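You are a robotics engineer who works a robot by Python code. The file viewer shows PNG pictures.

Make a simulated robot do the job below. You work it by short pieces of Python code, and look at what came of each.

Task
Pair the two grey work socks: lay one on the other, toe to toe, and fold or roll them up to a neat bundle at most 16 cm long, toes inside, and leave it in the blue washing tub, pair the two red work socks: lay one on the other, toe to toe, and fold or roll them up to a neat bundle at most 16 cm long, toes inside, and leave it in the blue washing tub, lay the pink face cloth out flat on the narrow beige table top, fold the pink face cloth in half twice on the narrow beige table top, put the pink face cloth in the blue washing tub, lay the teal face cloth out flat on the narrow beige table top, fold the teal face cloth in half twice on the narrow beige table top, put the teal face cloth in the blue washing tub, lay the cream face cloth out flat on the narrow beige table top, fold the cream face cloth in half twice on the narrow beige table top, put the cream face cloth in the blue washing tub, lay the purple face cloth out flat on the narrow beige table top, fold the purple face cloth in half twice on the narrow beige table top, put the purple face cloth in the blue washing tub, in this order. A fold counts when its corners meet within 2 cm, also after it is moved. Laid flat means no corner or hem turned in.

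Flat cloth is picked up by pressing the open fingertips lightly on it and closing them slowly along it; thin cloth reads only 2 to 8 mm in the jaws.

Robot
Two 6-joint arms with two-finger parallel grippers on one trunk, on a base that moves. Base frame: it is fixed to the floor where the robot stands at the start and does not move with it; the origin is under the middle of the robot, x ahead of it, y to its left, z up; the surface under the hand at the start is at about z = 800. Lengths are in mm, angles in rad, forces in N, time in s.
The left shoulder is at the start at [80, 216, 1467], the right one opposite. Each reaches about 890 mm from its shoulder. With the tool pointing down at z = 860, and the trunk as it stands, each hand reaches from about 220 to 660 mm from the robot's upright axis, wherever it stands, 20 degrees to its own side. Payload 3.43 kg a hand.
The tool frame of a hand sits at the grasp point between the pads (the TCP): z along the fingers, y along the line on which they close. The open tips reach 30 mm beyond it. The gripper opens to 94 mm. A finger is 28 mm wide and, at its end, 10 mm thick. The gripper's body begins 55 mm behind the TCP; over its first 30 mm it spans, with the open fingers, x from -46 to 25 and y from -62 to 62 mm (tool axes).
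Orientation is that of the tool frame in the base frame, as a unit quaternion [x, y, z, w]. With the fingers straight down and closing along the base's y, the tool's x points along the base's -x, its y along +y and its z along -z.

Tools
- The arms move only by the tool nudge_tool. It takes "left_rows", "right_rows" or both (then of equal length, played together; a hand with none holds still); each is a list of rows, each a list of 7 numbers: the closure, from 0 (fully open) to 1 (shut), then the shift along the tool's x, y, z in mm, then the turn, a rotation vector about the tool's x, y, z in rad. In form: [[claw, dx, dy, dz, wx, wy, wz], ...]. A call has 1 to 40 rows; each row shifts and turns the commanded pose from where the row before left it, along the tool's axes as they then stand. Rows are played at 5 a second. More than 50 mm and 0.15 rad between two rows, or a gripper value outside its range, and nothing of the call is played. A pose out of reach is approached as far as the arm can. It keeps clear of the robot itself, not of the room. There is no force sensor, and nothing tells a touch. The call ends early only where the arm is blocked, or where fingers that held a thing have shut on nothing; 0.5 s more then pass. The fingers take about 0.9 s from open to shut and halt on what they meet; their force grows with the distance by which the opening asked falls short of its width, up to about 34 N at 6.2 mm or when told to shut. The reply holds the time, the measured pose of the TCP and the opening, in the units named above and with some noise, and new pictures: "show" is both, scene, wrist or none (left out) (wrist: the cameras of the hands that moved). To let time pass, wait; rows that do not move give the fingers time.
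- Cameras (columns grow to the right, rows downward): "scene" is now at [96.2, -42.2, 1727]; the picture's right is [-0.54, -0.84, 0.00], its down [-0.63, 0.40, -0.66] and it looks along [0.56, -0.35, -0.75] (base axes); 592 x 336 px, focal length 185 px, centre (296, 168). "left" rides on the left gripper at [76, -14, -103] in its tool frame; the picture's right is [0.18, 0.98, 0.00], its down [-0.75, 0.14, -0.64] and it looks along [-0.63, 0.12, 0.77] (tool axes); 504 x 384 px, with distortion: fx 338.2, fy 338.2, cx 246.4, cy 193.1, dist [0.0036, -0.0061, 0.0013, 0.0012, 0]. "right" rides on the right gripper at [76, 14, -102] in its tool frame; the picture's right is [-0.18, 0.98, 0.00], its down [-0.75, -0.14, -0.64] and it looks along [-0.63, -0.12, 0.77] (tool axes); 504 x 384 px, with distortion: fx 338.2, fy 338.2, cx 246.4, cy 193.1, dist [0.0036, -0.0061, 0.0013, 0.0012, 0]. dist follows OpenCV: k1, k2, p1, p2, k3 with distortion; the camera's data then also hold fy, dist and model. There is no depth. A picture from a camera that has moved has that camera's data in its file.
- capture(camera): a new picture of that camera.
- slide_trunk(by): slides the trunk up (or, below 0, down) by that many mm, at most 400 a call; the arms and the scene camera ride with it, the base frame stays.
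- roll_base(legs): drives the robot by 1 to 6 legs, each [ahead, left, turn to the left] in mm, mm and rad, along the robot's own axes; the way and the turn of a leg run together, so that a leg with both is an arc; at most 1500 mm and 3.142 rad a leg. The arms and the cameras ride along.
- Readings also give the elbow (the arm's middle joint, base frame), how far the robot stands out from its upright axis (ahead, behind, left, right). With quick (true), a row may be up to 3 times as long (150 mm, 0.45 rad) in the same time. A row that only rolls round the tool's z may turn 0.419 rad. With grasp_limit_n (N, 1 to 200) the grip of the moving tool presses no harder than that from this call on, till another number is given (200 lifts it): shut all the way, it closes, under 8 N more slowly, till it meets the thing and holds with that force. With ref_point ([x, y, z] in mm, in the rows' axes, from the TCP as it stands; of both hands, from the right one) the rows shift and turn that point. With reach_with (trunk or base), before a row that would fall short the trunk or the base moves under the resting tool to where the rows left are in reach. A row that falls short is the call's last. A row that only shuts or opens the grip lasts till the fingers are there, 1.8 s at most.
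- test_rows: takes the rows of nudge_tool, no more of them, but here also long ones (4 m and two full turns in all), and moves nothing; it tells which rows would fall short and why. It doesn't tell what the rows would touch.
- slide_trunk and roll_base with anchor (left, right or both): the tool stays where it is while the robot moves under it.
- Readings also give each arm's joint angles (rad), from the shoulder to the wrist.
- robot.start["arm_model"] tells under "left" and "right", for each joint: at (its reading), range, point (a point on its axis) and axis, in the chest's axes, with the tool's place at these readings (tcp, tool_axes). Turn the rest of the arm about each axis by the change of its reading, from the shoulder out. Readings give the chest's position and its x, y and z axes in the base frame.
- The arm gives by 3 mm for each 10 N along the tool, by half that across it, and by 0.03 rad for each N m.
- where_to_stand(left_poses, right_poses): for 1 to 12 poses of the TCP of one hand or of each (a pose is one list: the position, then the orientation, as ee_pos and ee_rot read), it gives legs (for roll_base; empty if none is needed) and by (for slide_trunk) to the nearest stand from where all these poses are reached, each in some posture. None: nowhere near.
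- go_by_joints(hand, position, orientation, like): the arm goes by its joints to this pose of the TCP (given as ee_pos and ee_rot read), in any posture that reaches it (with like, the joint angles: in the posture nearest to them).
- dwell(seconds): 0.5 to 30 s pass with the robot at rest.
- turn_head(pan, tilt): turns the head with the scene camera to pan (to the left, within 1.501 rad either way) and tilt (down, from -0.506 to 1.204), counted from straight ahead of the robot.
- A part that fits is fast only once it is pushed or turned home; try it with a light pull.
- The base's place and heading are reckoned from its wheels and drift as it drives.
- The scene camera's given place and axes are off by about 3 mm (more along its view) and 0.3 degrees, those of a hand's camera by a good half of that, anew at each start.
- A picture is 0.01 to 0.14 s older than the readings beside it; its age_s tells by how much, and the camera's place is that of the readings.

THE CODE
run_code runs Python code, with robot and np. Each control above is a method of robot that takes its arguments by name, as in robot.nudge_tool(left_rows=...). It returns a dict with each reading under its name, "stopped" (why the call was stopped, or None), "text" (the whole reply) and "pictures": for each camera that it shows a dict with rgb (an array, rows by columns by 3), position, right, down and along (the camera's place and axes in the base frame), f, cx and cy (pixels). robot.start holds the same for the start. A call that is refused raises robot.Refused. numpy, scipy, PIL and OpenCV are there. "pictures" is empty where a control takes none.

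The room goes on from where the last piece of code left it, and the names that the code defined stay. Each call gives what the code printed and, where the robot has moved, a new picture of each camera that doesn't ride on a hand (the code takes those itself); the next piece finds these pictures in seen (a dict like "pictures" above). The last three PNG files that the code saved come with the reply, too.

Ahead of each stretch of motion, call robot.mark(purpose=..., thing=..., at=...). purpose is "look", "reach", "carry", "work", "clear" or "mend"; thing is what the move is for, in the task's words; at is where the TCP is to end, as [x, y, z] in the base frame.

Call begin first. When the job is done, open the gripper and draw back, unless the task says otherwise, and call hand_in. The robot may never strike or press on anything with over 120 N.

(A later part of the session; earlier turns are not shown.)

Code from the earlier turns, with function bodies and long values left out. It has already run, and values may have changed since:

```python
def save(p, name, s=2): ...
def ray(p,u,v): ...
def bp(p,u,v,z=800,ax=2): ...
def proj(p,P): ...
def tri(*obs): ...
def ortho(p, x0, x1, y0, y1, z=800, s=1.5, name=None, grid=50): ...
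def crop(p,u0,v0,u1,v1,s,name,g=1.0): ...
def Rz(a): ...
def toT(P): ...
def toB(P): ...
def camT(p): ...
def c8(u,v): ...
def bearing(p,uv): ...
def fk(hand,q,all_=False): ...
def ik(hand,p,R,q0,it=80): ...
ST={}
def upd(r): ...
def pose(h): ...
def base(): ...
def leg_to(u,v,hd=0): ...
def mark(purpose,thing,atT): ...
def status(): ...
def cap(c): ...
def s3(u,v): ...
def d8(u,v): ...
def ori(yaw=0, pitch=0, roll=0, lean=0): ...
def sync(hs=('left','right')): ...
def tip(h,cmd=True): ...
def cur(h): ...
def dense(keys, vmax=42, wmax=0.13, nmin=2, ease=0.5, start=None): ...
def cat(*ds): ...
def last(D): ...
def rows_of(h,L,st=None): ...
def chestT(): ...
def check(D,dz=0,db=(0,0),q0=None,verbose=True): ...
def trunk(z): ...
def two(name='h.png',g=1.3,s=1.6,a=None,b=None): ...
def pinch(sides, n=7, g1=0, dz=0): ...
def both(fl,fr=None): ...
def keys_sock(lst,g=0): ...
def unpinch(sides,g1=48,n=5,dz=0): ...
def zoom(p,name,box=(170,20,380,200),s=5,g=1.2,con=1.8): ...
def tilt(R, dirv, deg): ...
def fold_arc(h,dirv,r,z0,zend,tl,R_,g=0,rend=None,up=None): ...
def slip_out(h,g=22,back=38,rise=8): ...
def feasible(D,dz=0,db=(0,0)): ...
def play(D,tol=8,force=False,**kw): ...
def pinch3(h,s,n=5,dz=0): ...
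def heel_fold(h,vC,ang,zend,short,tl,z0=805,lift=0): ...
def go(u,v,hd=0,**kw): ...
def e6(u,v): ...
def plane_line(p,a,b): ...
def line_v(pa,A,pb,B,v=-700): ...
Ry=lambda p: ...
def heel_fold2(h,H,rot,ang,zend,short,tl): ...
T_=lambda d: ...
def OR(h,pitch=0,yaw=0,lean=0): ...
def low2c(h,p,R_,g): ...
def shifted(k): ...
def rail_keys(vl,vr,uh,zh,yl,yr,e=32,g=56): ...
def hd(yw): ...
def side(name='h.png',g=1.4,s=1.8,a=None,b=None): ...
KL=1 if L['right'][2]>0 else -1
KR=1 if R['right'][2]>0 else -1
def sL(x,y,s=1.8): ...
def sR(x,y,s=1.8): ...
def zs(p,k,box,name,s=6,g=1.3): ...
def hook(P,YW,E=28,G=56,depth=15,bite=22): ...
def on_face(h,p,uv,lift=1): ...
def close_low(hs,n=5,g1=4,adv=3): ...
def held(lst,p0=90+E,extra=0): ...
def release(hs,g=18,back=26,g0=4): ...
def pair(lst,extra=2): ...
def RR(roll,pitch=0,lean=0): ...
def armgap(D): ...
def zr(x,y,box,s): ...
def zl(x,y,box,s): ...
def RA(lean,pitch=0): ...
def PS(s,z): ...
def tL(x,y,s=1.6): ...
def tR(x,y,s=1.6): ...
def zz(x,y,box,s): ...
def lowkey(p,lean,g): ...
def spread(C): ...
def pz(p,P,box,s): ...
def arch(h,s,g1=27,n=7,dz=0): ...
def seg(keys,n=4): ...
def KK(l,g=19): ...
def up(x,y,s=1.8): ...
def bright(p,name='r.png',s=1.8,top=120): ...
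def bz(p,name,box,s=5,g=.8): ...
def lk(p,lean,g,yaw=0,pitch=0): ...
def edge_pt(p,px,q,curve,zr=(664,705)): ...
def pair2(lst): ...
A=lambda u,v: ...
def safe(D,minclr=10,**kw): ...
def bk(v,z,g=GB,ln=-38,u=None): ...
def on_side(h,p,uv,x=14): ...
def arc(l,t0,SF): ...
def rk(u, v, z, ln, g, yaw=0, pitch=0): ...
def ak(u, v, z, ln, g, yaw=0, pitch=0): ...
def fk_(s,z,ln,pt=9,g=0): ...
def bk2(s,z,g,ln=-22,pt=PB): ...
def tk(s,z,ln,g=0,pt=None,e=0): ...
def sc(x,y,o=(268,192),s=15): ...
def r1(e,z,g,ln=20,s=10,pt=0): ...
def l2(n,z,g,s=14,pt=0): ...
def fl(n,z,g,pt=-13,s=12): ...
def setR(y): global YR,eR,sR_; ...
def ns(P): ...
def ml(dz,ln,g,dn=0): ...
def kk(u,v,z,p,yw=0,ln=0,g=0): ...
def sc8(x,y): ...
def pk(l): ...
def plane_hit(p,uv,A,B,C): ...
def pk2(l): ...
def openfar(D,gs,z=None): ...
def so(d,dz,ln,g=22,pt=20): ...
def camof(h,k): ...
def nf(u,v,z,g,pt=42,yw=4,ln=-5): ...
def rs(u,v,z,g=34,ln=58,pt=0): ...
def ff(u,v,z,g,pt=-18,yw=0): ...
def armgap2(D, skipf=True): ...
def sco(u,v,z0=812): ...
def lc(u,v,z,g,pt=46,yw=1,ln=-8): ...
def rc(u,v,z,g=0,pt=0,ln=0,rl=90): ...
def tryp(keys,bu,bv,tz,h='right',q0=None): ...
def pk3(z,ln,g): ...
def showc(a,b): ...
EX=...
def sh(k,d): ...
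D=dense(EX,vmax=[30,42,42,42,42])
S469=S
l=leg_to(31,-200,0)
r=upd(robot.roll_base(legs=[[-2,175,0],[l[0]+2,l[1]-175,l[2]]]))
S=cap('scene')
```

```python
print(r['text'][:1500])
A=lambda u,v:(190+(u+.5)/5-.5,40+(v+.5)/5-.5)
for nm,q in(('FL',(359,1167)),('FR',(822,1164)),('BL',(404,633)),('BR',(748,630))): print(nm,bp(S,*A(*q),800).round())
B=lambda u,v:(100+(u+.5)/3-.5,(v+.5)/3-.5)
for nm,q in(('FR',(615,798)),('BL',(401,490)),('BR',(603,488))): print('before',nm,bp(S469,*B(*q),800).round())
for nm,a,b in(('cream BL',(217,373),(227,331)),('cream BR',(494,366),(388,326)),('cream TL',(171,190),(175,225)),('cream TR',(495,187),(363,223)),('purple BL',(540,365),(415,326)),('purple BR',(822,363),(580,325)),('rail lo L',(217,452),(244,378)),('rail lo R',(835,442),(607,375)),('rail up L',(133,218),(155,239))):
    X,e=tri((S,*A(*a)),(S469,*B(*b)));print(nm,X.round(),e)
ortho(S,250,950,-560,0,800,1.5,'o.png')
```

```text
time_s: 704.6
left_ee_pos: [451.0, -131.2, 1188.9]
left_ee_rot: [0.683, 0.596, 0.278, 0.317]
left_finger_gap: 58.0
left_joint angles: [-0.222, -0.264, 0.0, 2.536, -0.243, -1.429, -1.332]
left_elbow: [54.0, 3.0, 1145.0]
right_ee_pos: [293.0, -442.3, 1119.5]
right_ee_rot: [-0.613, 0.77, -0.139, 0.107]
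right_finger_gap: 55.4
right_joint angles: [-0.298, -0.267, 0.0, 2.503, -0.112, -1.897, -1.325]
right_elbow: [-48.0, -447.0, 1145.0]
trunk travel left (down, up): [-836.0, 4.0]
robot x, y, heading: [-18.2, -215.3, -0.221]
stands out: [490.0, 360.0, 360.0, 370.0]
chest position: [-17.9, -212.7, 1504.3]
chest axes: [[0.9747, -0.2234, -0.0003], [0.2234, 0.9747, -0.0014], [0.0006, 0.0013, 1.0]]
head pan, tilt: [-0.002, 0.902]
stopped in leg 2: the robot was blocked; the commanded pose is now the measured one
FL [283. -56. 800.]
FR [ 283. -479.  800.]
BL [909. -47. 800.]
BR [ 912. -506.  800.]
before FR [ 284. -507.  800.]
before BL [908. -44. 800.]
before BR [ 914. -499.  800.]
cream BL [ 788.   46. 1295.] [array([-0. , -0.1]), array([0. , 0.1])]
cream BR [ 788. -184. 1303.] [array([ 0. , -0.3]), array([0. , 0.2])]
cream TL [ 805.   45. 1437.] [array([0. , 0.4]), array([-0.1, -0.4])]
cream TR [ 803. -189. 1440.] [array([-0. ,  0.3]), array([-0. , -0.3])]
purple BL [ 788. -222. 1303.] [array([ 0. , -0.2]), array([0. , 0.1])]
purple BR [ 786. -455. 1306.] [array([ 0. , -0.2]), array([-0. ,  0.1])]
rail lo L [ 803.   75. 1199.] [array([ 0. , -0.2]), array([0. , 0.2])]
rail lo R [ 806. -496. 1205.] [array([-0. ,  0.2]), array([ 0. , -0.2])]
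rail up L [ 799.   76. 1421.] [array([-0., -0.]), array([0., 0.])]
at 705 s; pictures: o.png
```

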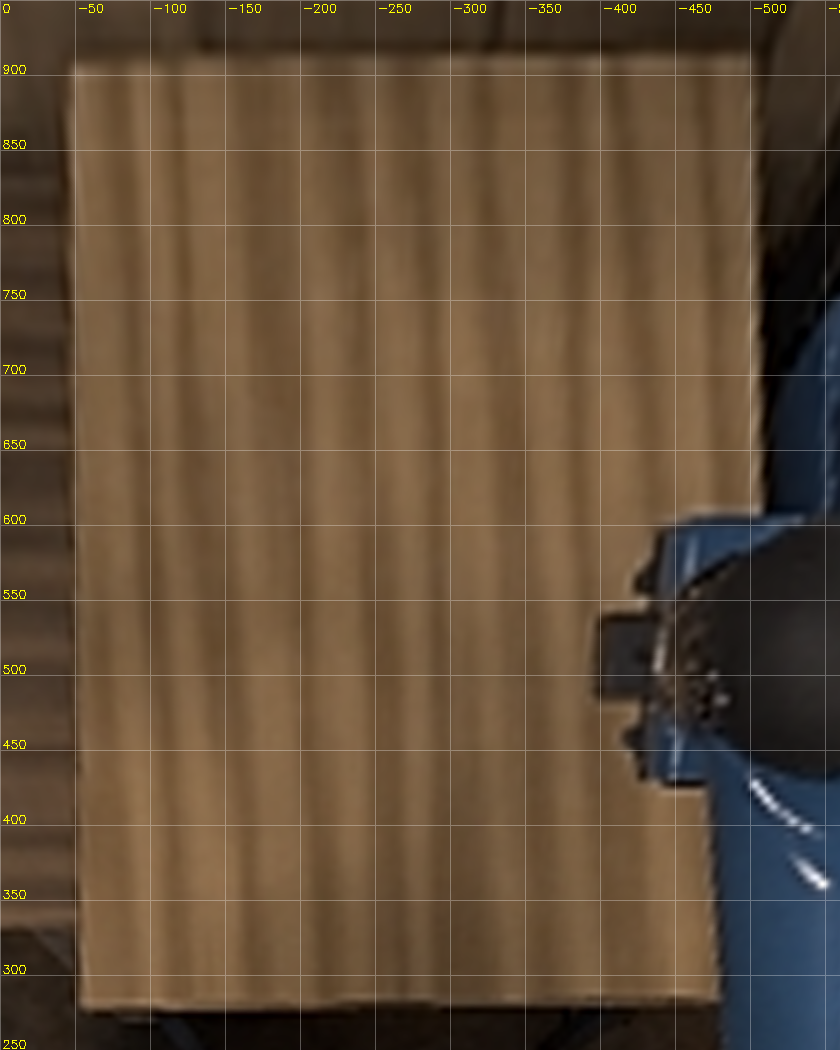

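```python
YW={'left':14,'right':0};V={'left':27,'right':-166};E=28;G=56;K={}
ZH=1290
for h in YW:
    yw=YW[h];P=np.array([800,V[h],ZH+.0]);Rp=OR(h,90+E-6,yw)
    K[h]=[(np.array([600,V[h]-hd(yw)[1]*205-(50 if h=='right' else 0),ZH-95+(10 if h=='left' else -10)]),OR(h,70 if h=='left' else 62,yw),G),(low2c(h,P-55*hd(yw)+[0,0,-32],Rp,G),Rp,G)]
Dk=dense(K,wmax=.12);check(Dk);print(armgap(Dk))
Dh=dense(hook({h:(800,V[h],ZH+6) for h in YW},YW),start=last(Dk),vmax=[25,18,12,12]);DD=cat(Dk,Dh);check(DD);print(armgap(DD))
print(robot.test_rows(left_rows=rows_of('left',DD['left'])[0],right_rows=rows_of('right',DD['right'])[0])['text'])
```

```text
left 15 rows; ik err max 0.0 @ 14 clear (54, 'lever', 32) @ 13 dq 0.44 
  qmin [-0.28 -0.25  0.    1.64 -2.01 -1.41 -1.32] qmax [-0.1   0.18  0.    2.52 -0.26 -0.36  0.33]
right 15 rows; ik err max 0.0 @ 1 clear (83, 'rail lo', 35) @ 14 dq 0.34 
  qmin [-0.65 -0.23  0.    1.36 -2.02 -1.86 -1.29] qmax [-0.35  0.37  0.    2.48 -0.15 -0.57  0.29]
(13, 10)
left 23 rows; ik err max 0.0 @ 14 clear (33, 'rail lo', 20) @ 18 dq 0.44 
  qmin [-0.28 -0.25  0.    1.35 -2.46 -1.41 -1.32] qmax [-0.05  0.39  0.    2.52 -0.26 -0.35  0.79]
right 23 rows; ik err max 0.0 @ 1 clear (45, 'rail lo', 39) @ 17 dq 0.34 
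  qmin [-0.65 -0.23  0.    1.02 -2.38 -1.86 -1.29] qmax [-0.35  0.59  0.    2.48 -0.15 -0.57  0.67]
(13, 10)
every row is in reach
at 705 s; pictures: scene
```

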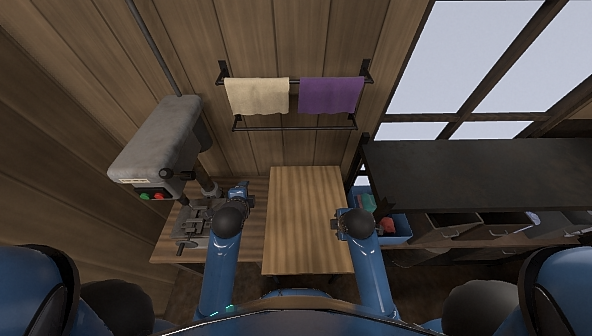

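```python
YW={'left':13,'right':3};K={}
for h in YW:
    yw=YW[h];P=np.array([800,V[h],ZH+.0]);Rp=OR(h,90+E-6,yw)
    K[h]=[(np.array([600,V[h]-hd(yw)[1]*205-(50 if h=='right' else 0),ZH-95+(10 if h=='left' else -10)]),OR(h,70 if h=='left' else 62,yw),G),(low2c(h,P-55*hd(yw)+[0,0,-32],Rp,G),Rp,G)]
Dk=dense(K,wmax=.12)
mark('reach','cream face cloth',(775,-166,1295))
safe(Dk);L=cap('left');R=cap('right');S=cap('scene');side();crop(S,210,60,330,150,9,'c.png',1.2)
```

```text
left 15 rows; ik err max 0.0 @ 14 clear (50, 'lever', 32) @ 13 dq 0.47 
  qmin [-0.25 -0.25  0.    1.65 -2.03 -1.41 -1.32] qmax [-0.09  0.17  0.    2.52 -0.26 -0.33  0.36]
right 15 rows; ik err max 0.0 @ 9 clear (83, 'rail lo', 39) @ 14 dq 0.39 
  qmin [-0.6  -0.23  0.    1.4  -2.05 -1.86 -1.3 ] qmax [-0.35  0.35  0.    2.48 -0.14 -0.49  0.34]
armgap (39, 11)
left tip [ 735.2   10.7 1284.9] err [-1.  -1.6  1. ] 0.005 gap 58.0 t 708.3
right tip [ 733.4 -171.  1284. ] err [-1.2 -1.4  0.1] 0.004 gap 55.4 t 708.3
at 708 s; pictures: scene, h.png, c.png
```

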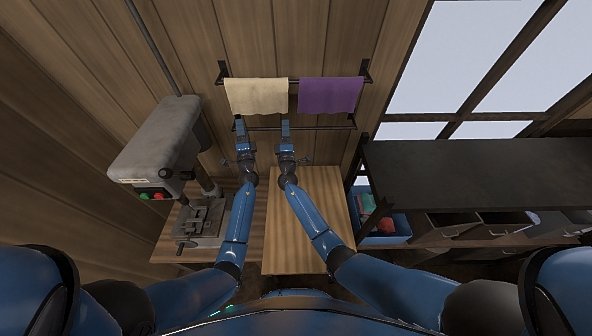

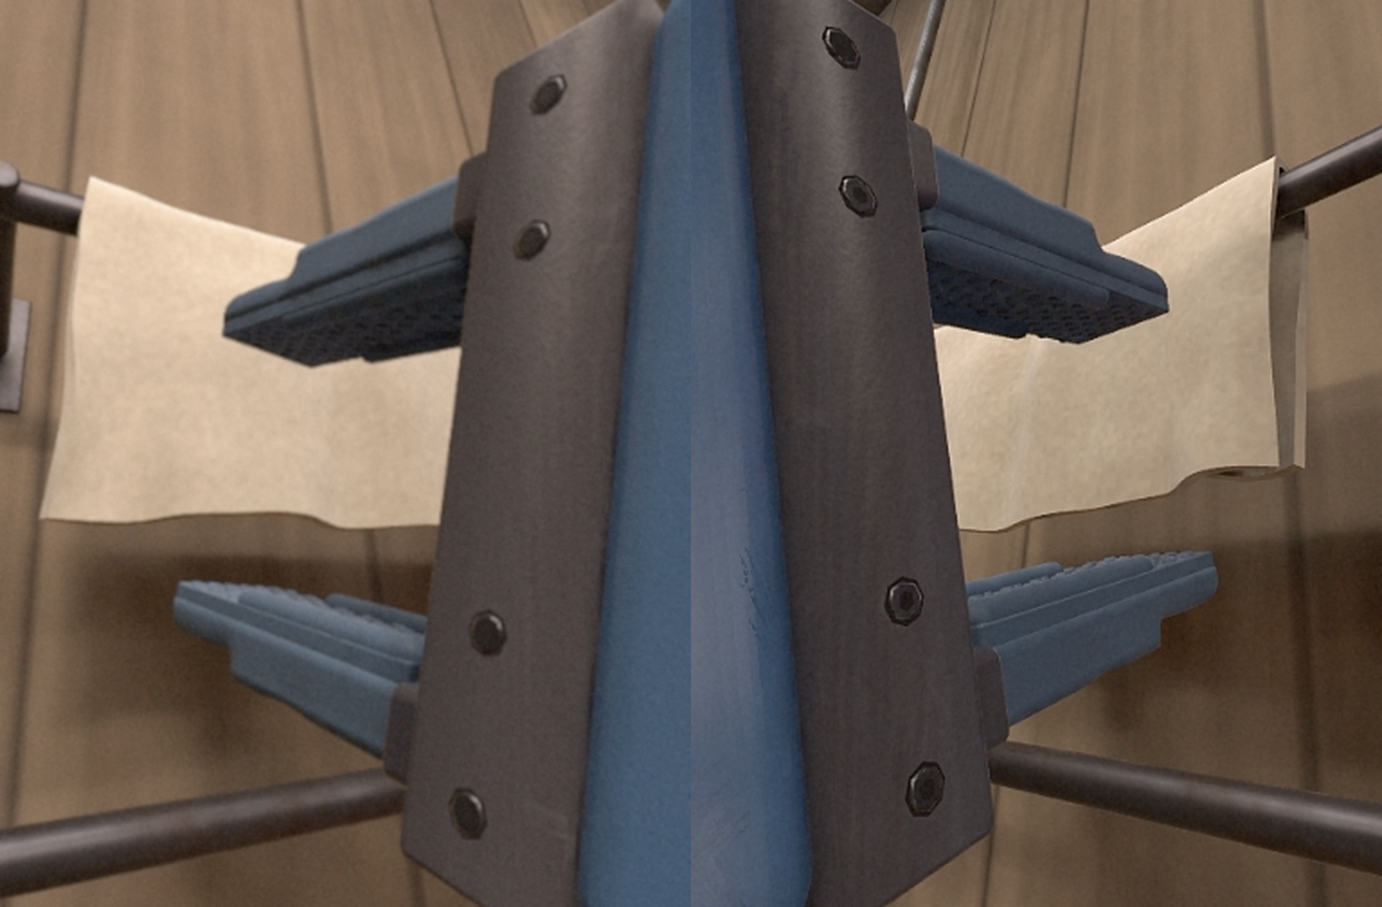

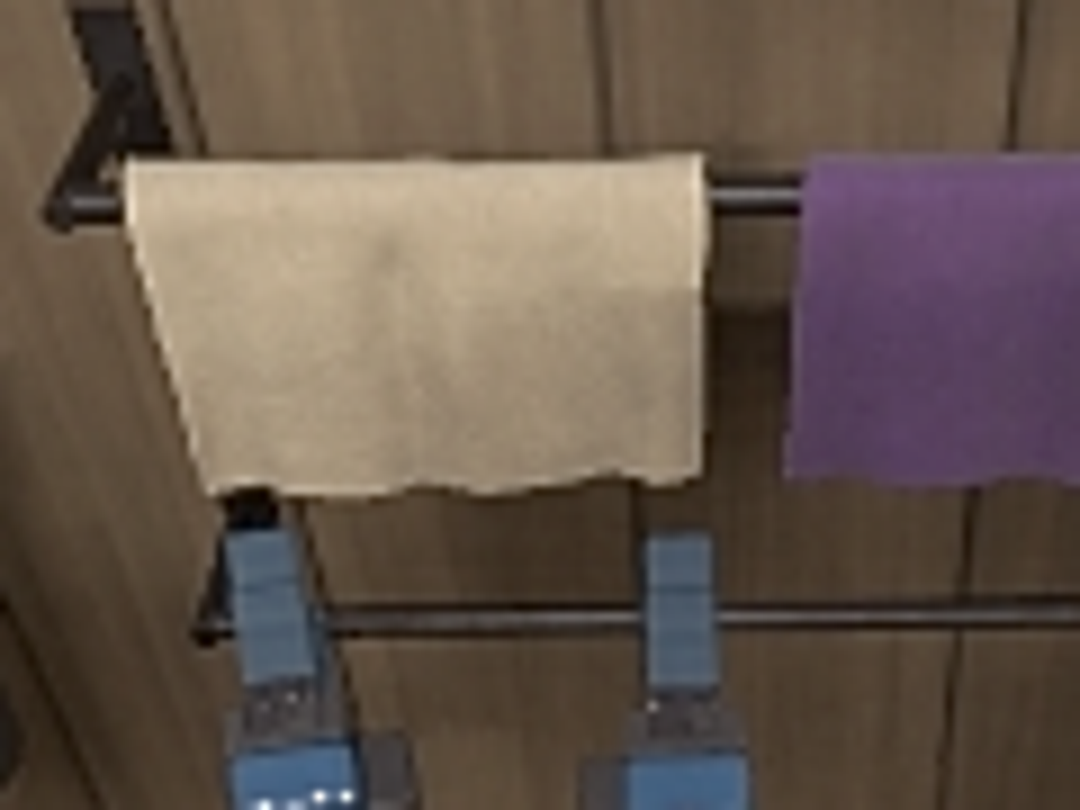

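```python
A=lambda u,v:(210+(u+.5)/9-.5,60+(v+.5)/9-.5)
print('BL',tri((L,*sL(41,518)),(S,*A(205,492))))
print('BR',tri((R,*sR(1279,466)),(S,*A(703,479))))
print('TL',tri((L,*sL(90,177)),(S,*A(124,162))))
print('TR',tri((R,*sR(1276,157)),(S,*A(706,158))))
for v in (-184,-188,-192,-196): print('back R',v,bp(R,*sR(1304,468),v,1).round())
print('hem pts L',[bp(L,*sL(*q),1290).round() for q in((41,518),(130,523),(230,512),(300,514),(340,526),(420,526))])
print('hem pts R',[bp(R,*sR(*q),1295).round() for q in((1279,466),(1240,466),(1200,473),(1180,490),(1100,510),(1000,530))])
print('S hem',[bp(S,*A(*q),1292).round() for q in((205,492),(260,486),(350,497),(420,484),(490,497),(610,474),(660,485),(703,479))])
zs(R,KR,(200,200,384,320),'z.png',7,1.3);zs(L,KL,(0,220,260,340),'z2.png',5,1.3)
La_,Ra_,Sa_=L,R,S
```

```text
BL (array([ 796.05063524,   52.38832331, 1289.51432346]), [array([-1.1,  2.5]), array([-0.3, -0.1])])
BR (array([ 792.83457286, -182.36900183, 1297.52430235]), [array([-0.1, -0.2]), array([-0.,  0.])])
TL (array([ 803.52836426,   45.73446329, 1439.67149517]), [array([-1.2,  1.6]), array([-0.4, -0. ])])
TR (array([ 804.93255825, -185.9331227 , 1439.10215463]), [array([-2. , -3.5]), array([-0.7,  0.2])])
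back R -184 [ 808. -184. 1302.]
back R -188 [ 797. -188. 1297.]
back R -192 [ 786. -192. 1293.]
back R -196 [ 776. -196. 1288.]
hem pts L [array([ 796.,   54., 1290.]), array([ 797.,   28., 1290.]), array([ 781.,    0., 1290.]), array([ 779.,  -23., 1290.]), array([ 789.,  -44., 1290.]), array([ 785.,  -76., 1290.])]
hem pts R [array([ 787., -185., 1295.]), array([ 782., -175., 1295.]), array([ 782., -162., 1295.]), array([ 792., -148., 1295.]), array([ 798., -109., 1295.]), array([ 803.,  -47., 1295.])]
S hem [array([ 792.,   49., 1292.]), array([ 796.,   25., 1292.]), array([ 788.,  -19., 1292.]), array([ 798.,  -50., 1292.]), array([ 787.,  -84., 1292.]), array([ 805., -138., 1292.]), array([ 796., -162., 1292.]), array([ 801., -182., 1292.])]
at 708 s; pictures: z.png, z2.png
```

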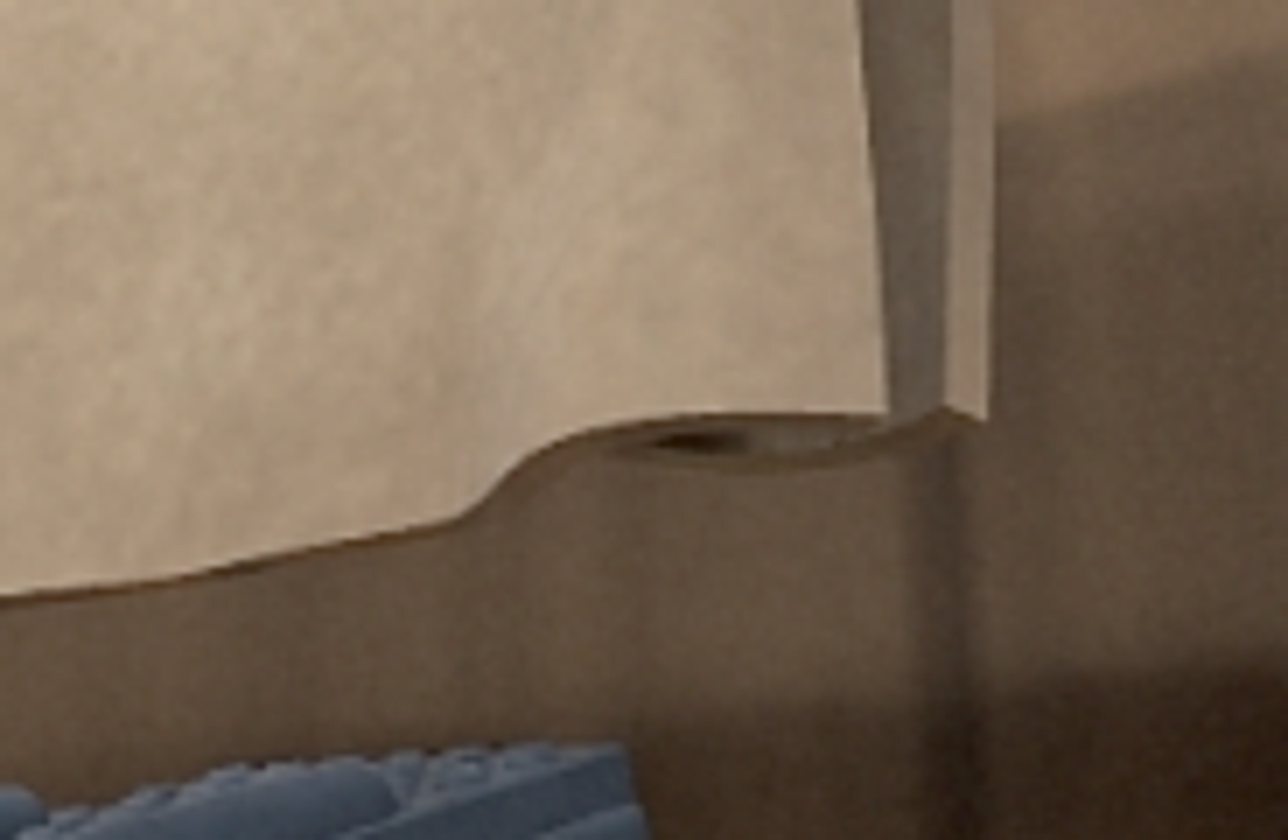

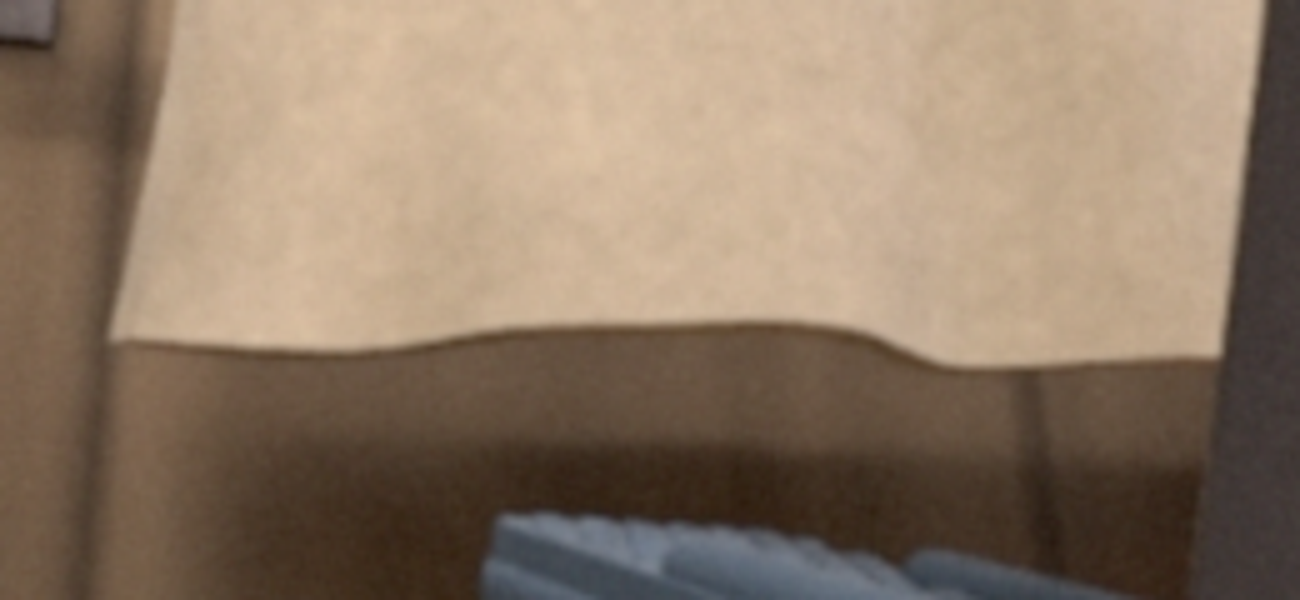

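```python
print([bp(R,200+(x+.5)/7-.5 and 0 or 0,0,1300).round() for x in()])
P={'left':(795,33,1296),'right':(787,-163,1303)}
D=dense(hook(P,YW),vmax=[25,18,12,12])
D=cat(D,dense({h:[(last(D)[h][0]+(-30,0,-4),last(D)[h][1],G)] for h in YW},vmax=12,start=last(D)))
safe(D)
L=cap('left');R=cap('right');S=cap('scene');side();crop(S,210,60,330,150,9,'c.png',1.2)
```

```text
[]
left 12 rows; ik err max 0.0 @ 8 clear (39, 'rail lo', 20) @ 3 dq 0.23 
  qmin [-0.07  0.21  0.    1.38 -2.51 -0.4   0.53] qmax [-0.03  0.37  0.    1.64 -2.21 -0.3   0.85]
right 12 rows; ik err max 0.0 @ 8 clear (56, 'rail lo', 39) @ 3 dq 0.15 
  qmin [-0.54  0.39  0.    1.13 -2.37 -0.57  0.36] qmax [-0.5   0.54  0.    1.42 -2.11 -0.5   0.67]
armgap (54, 0)
left tip [ 748.9   28.3 1339. ] err [-0.4 -1.1  0.3] 0.006 gap 54.7 t 711.2
right tip [ 740.  -164.7 1346.2] err [-1.  -0.9  0.6] 0.008 gap 55.4 t 711.2
at 711 s; pictures: scene, h.png, c.png
```

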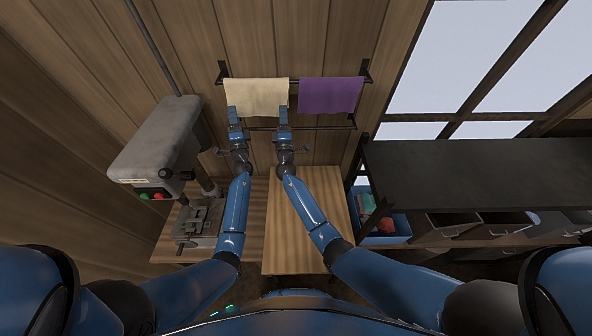

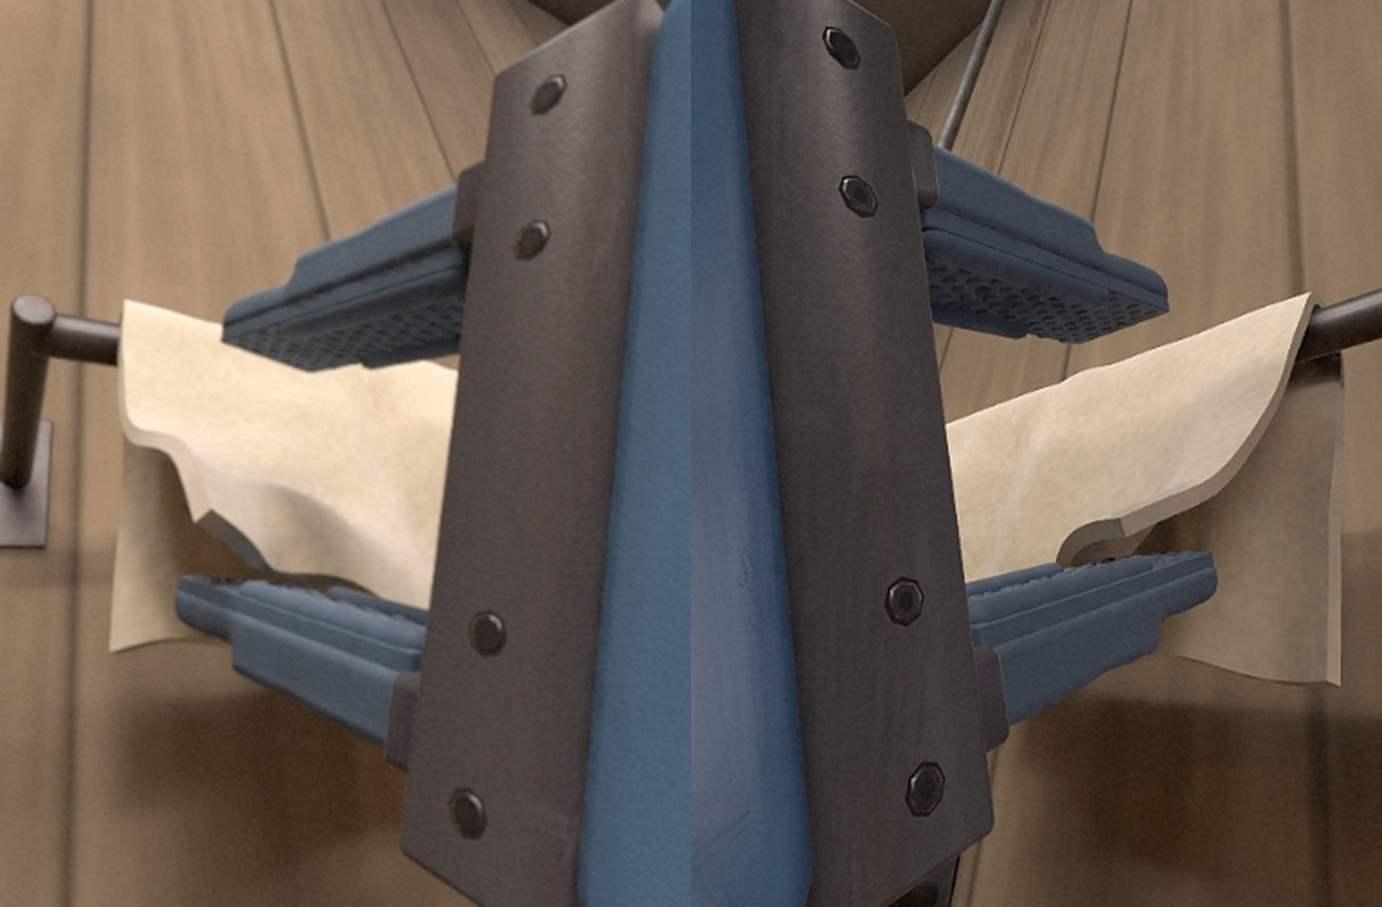

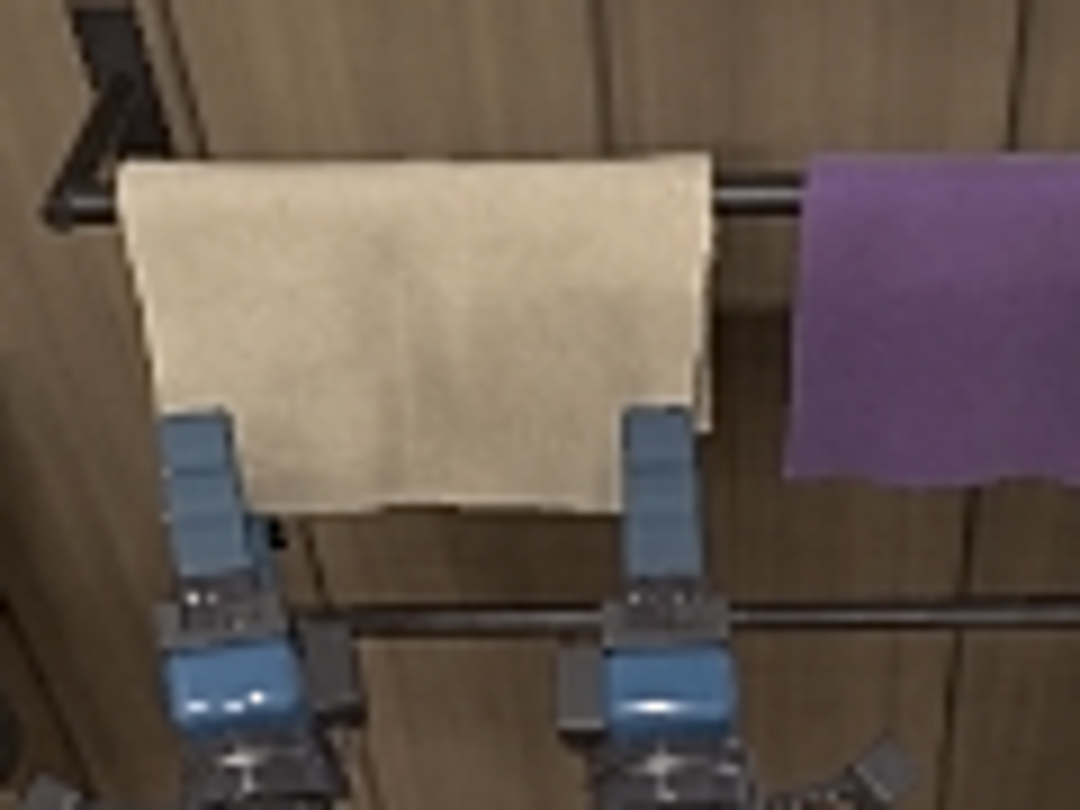

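```python
play(close_low(YW));L=cap('left');R=cap('right');side()
G0={h:cur(h) for h in YW};mid0=(G0['left'][0]+G0['right'][0])/2;span=np.linalg.norm(G0['left'][0]-G0['right'][0]);v0=mid0[1];print(span,v0,G0['left'][0],G0['right'][0])
```

```text
left tip [ 762.8   31.  1317.7] err [-0.9 -1.7  0.4] 0.007 gap 2.9 t 713.6
right tip [ 754.9 -164.4 1324.5] err [-0.9 -1.3  0.4] 0.007 gap 2.9 t 713.6
196.0669695086711 -65.17886403428763 [ 763.74296484   32.70979057 1317.17430987] [ 755.71166769 -163.06751864 1324.17430987]
at 714 s; pictures: scene, h.png
```

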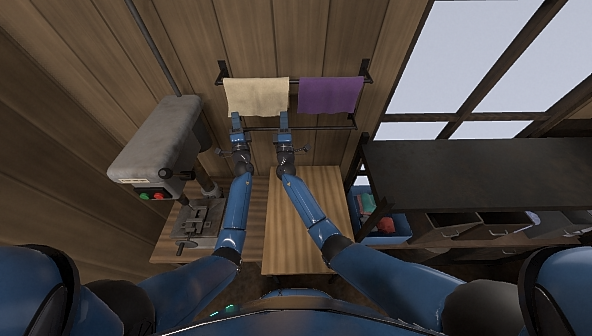

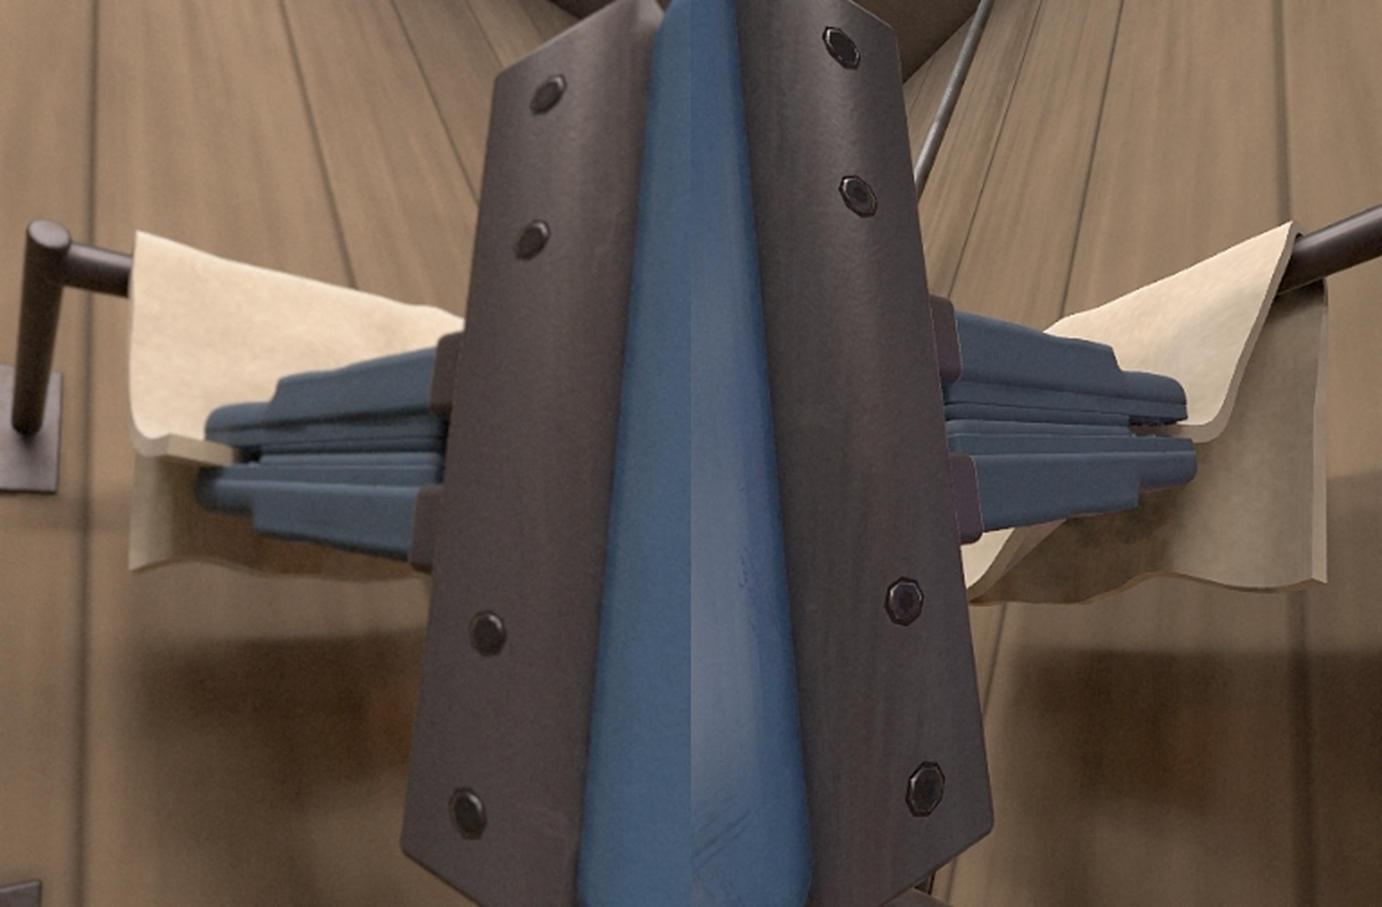

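```python
vc=-212
D1=dense(held([(690,v0-6,1322,106),(620,v0-22,1330,88),(566,v0-48,1334,70),(600,-170,1326,60),(685,vc,1300,54)],extra=4),vmax=30,wmax=.09);q=check(D1);print(armgap(D1))
print(robot.test_rows(left_rows=rows_of('left',D1['left'])[0],right_rows=rows_of('right',D1['right'])[0])['text'])
dz=1390-ST['chest position'][2]
st={h:sh(D1[h][-1],(0,0,dz)) for h in D1}
D2=dense(held([(688,vc,1110,53),(678,vc,1066,52),(645,vc,1040,50),(560,vc,958,47),(470,vc,868,44),(428,vc,827,42),(408,vc,814,42)],extra=13),vmax=[30,30,30,36,36,30,18],start=st);check(D2,dz=dz,q0=q)
```

```text
left 17 rows; ik err max 1.2 @ 9 clear (23, 'lever', 32) @ 2 dq 0.59 
  qmin [-0.4  -0.02  0.    1.63 -2.21 -1.71 -1.55] qmax [-0.03  0.48  0.    2.57 -0.42 -0.24  0.53]
right 17 rows; ik err max 0.0 @ 6 clear (107, 'rail lo', 30) @ 0 dq 0.33 
  qmin [-0.73  0.18  0.    1.39 -2.1  -1.69 -1.4 ] qmax [-0.27  0.46  0.    2.39 -0.17 -0.49  0.37]
(67, 0)
left hand would fall short: row 10 (row 10: joint 3 at its end (1 is at the shoulder); short by 4.0 mm and 0.017 rad; another posture of the arm reaches the last pose; with reach_with the robot looks for a place from which the rows are in reach)
left 17 rows; ik err max 0.0 @ 11 clear (22, 'table', 20) @ 16 dq 0.08 
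  qmin [-0.83 -0.39  0.    1.89 -0.73 -1.6  -1.44] qmax [-0.37  0.46  0.    2.03 -0.5  -1.21 -0.61]
right 17 rows; ik err max 0.0 @ 11 clear (32, 'table', 30) @ 16 dq 0.08 
  qmin [-0.62 -0.49  0.    1.97 -0.47 -1.57 -1.39] qmax [-0.26  0.43  0.    2.1  -0.16 -0.88 -0.76]
at 714 s; pictures: scene
```

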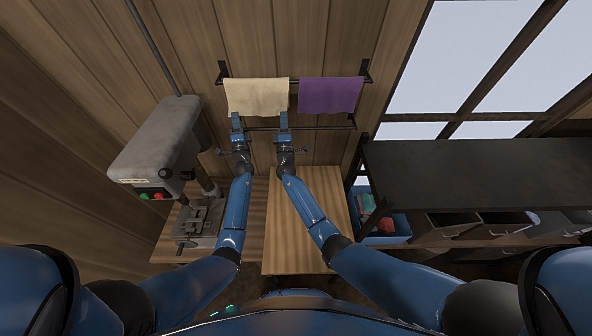

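```python
D1=dense(held([(690,v0-12,1320,105),(622,v0-30,1326,87),(570,v0-55,1326,68),(602,-175,1320,59),(685,vc,1296,54)],extra=4),vmax=28,wmax=.085)
mark('carry','cream face cloth',(388,-312,836))
safe(D1);trunk(1390);L=cap('left');R=cap('right');S=cap('scene');side();crop(S,230,80,400,260,5,'c.png',1.3);status()
```

```text
left 18 rows; ik err max 0.0 @ 6 clear (28, 'lever', 32) @ 2 dq 0.58 
  qmin [-0.41 -0.01  0.    1.63 -2.2  -1.71 -1.54] qmax [-0.04  0.47  0.    2.55 -0.44 -0.25  0.53]
right 18 rows; ik err max 0.0 @ 6 clear (106, 'rail lo', 30) @ 0 dq 0.32 
  qmin [-0.71  0.17  0.    1.39 -2.1  -1.69 -1.39] qmax [-0.27  0.45  0.    2.38 -0.17 -0.48  0.37]
armgap (67, 0)
left tip [ 685.2 -113.9 1296.4] err [ 0.3 -2.   0.4] 0.003 gap 2.9 t 718.5
right tip [ 684.8 -314.  1296. ] err [-0.2 -2.1 -0. ] 0.004 gap 2.5 t 718.5
t 720.5 base [  29. -214.] 0.0 chest z 1389.8
left [ 661.6 -120.2 1199.8] z [ 0.8   0.2  -0.57] y [ 0.59 -0.1   0.8 ] gap 2.9 q [-0.394, 0.48, 0.0, 2.014, -0.52, -1.625, -1.447] elb [ 294.  -75. 1086.]
right [ 660.9 -315.6 1199.4] z [ 0.81  0.05 -0.59] y [-0.59  0.02 -0.81] gap 2.5 q [-0.265, 0.449, 0.0, 2.091, -0.162, -1.604, -1.396] elb [ 291. -380. 1079.]
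at 721 s; pictures: scene, h.png, c.png
```

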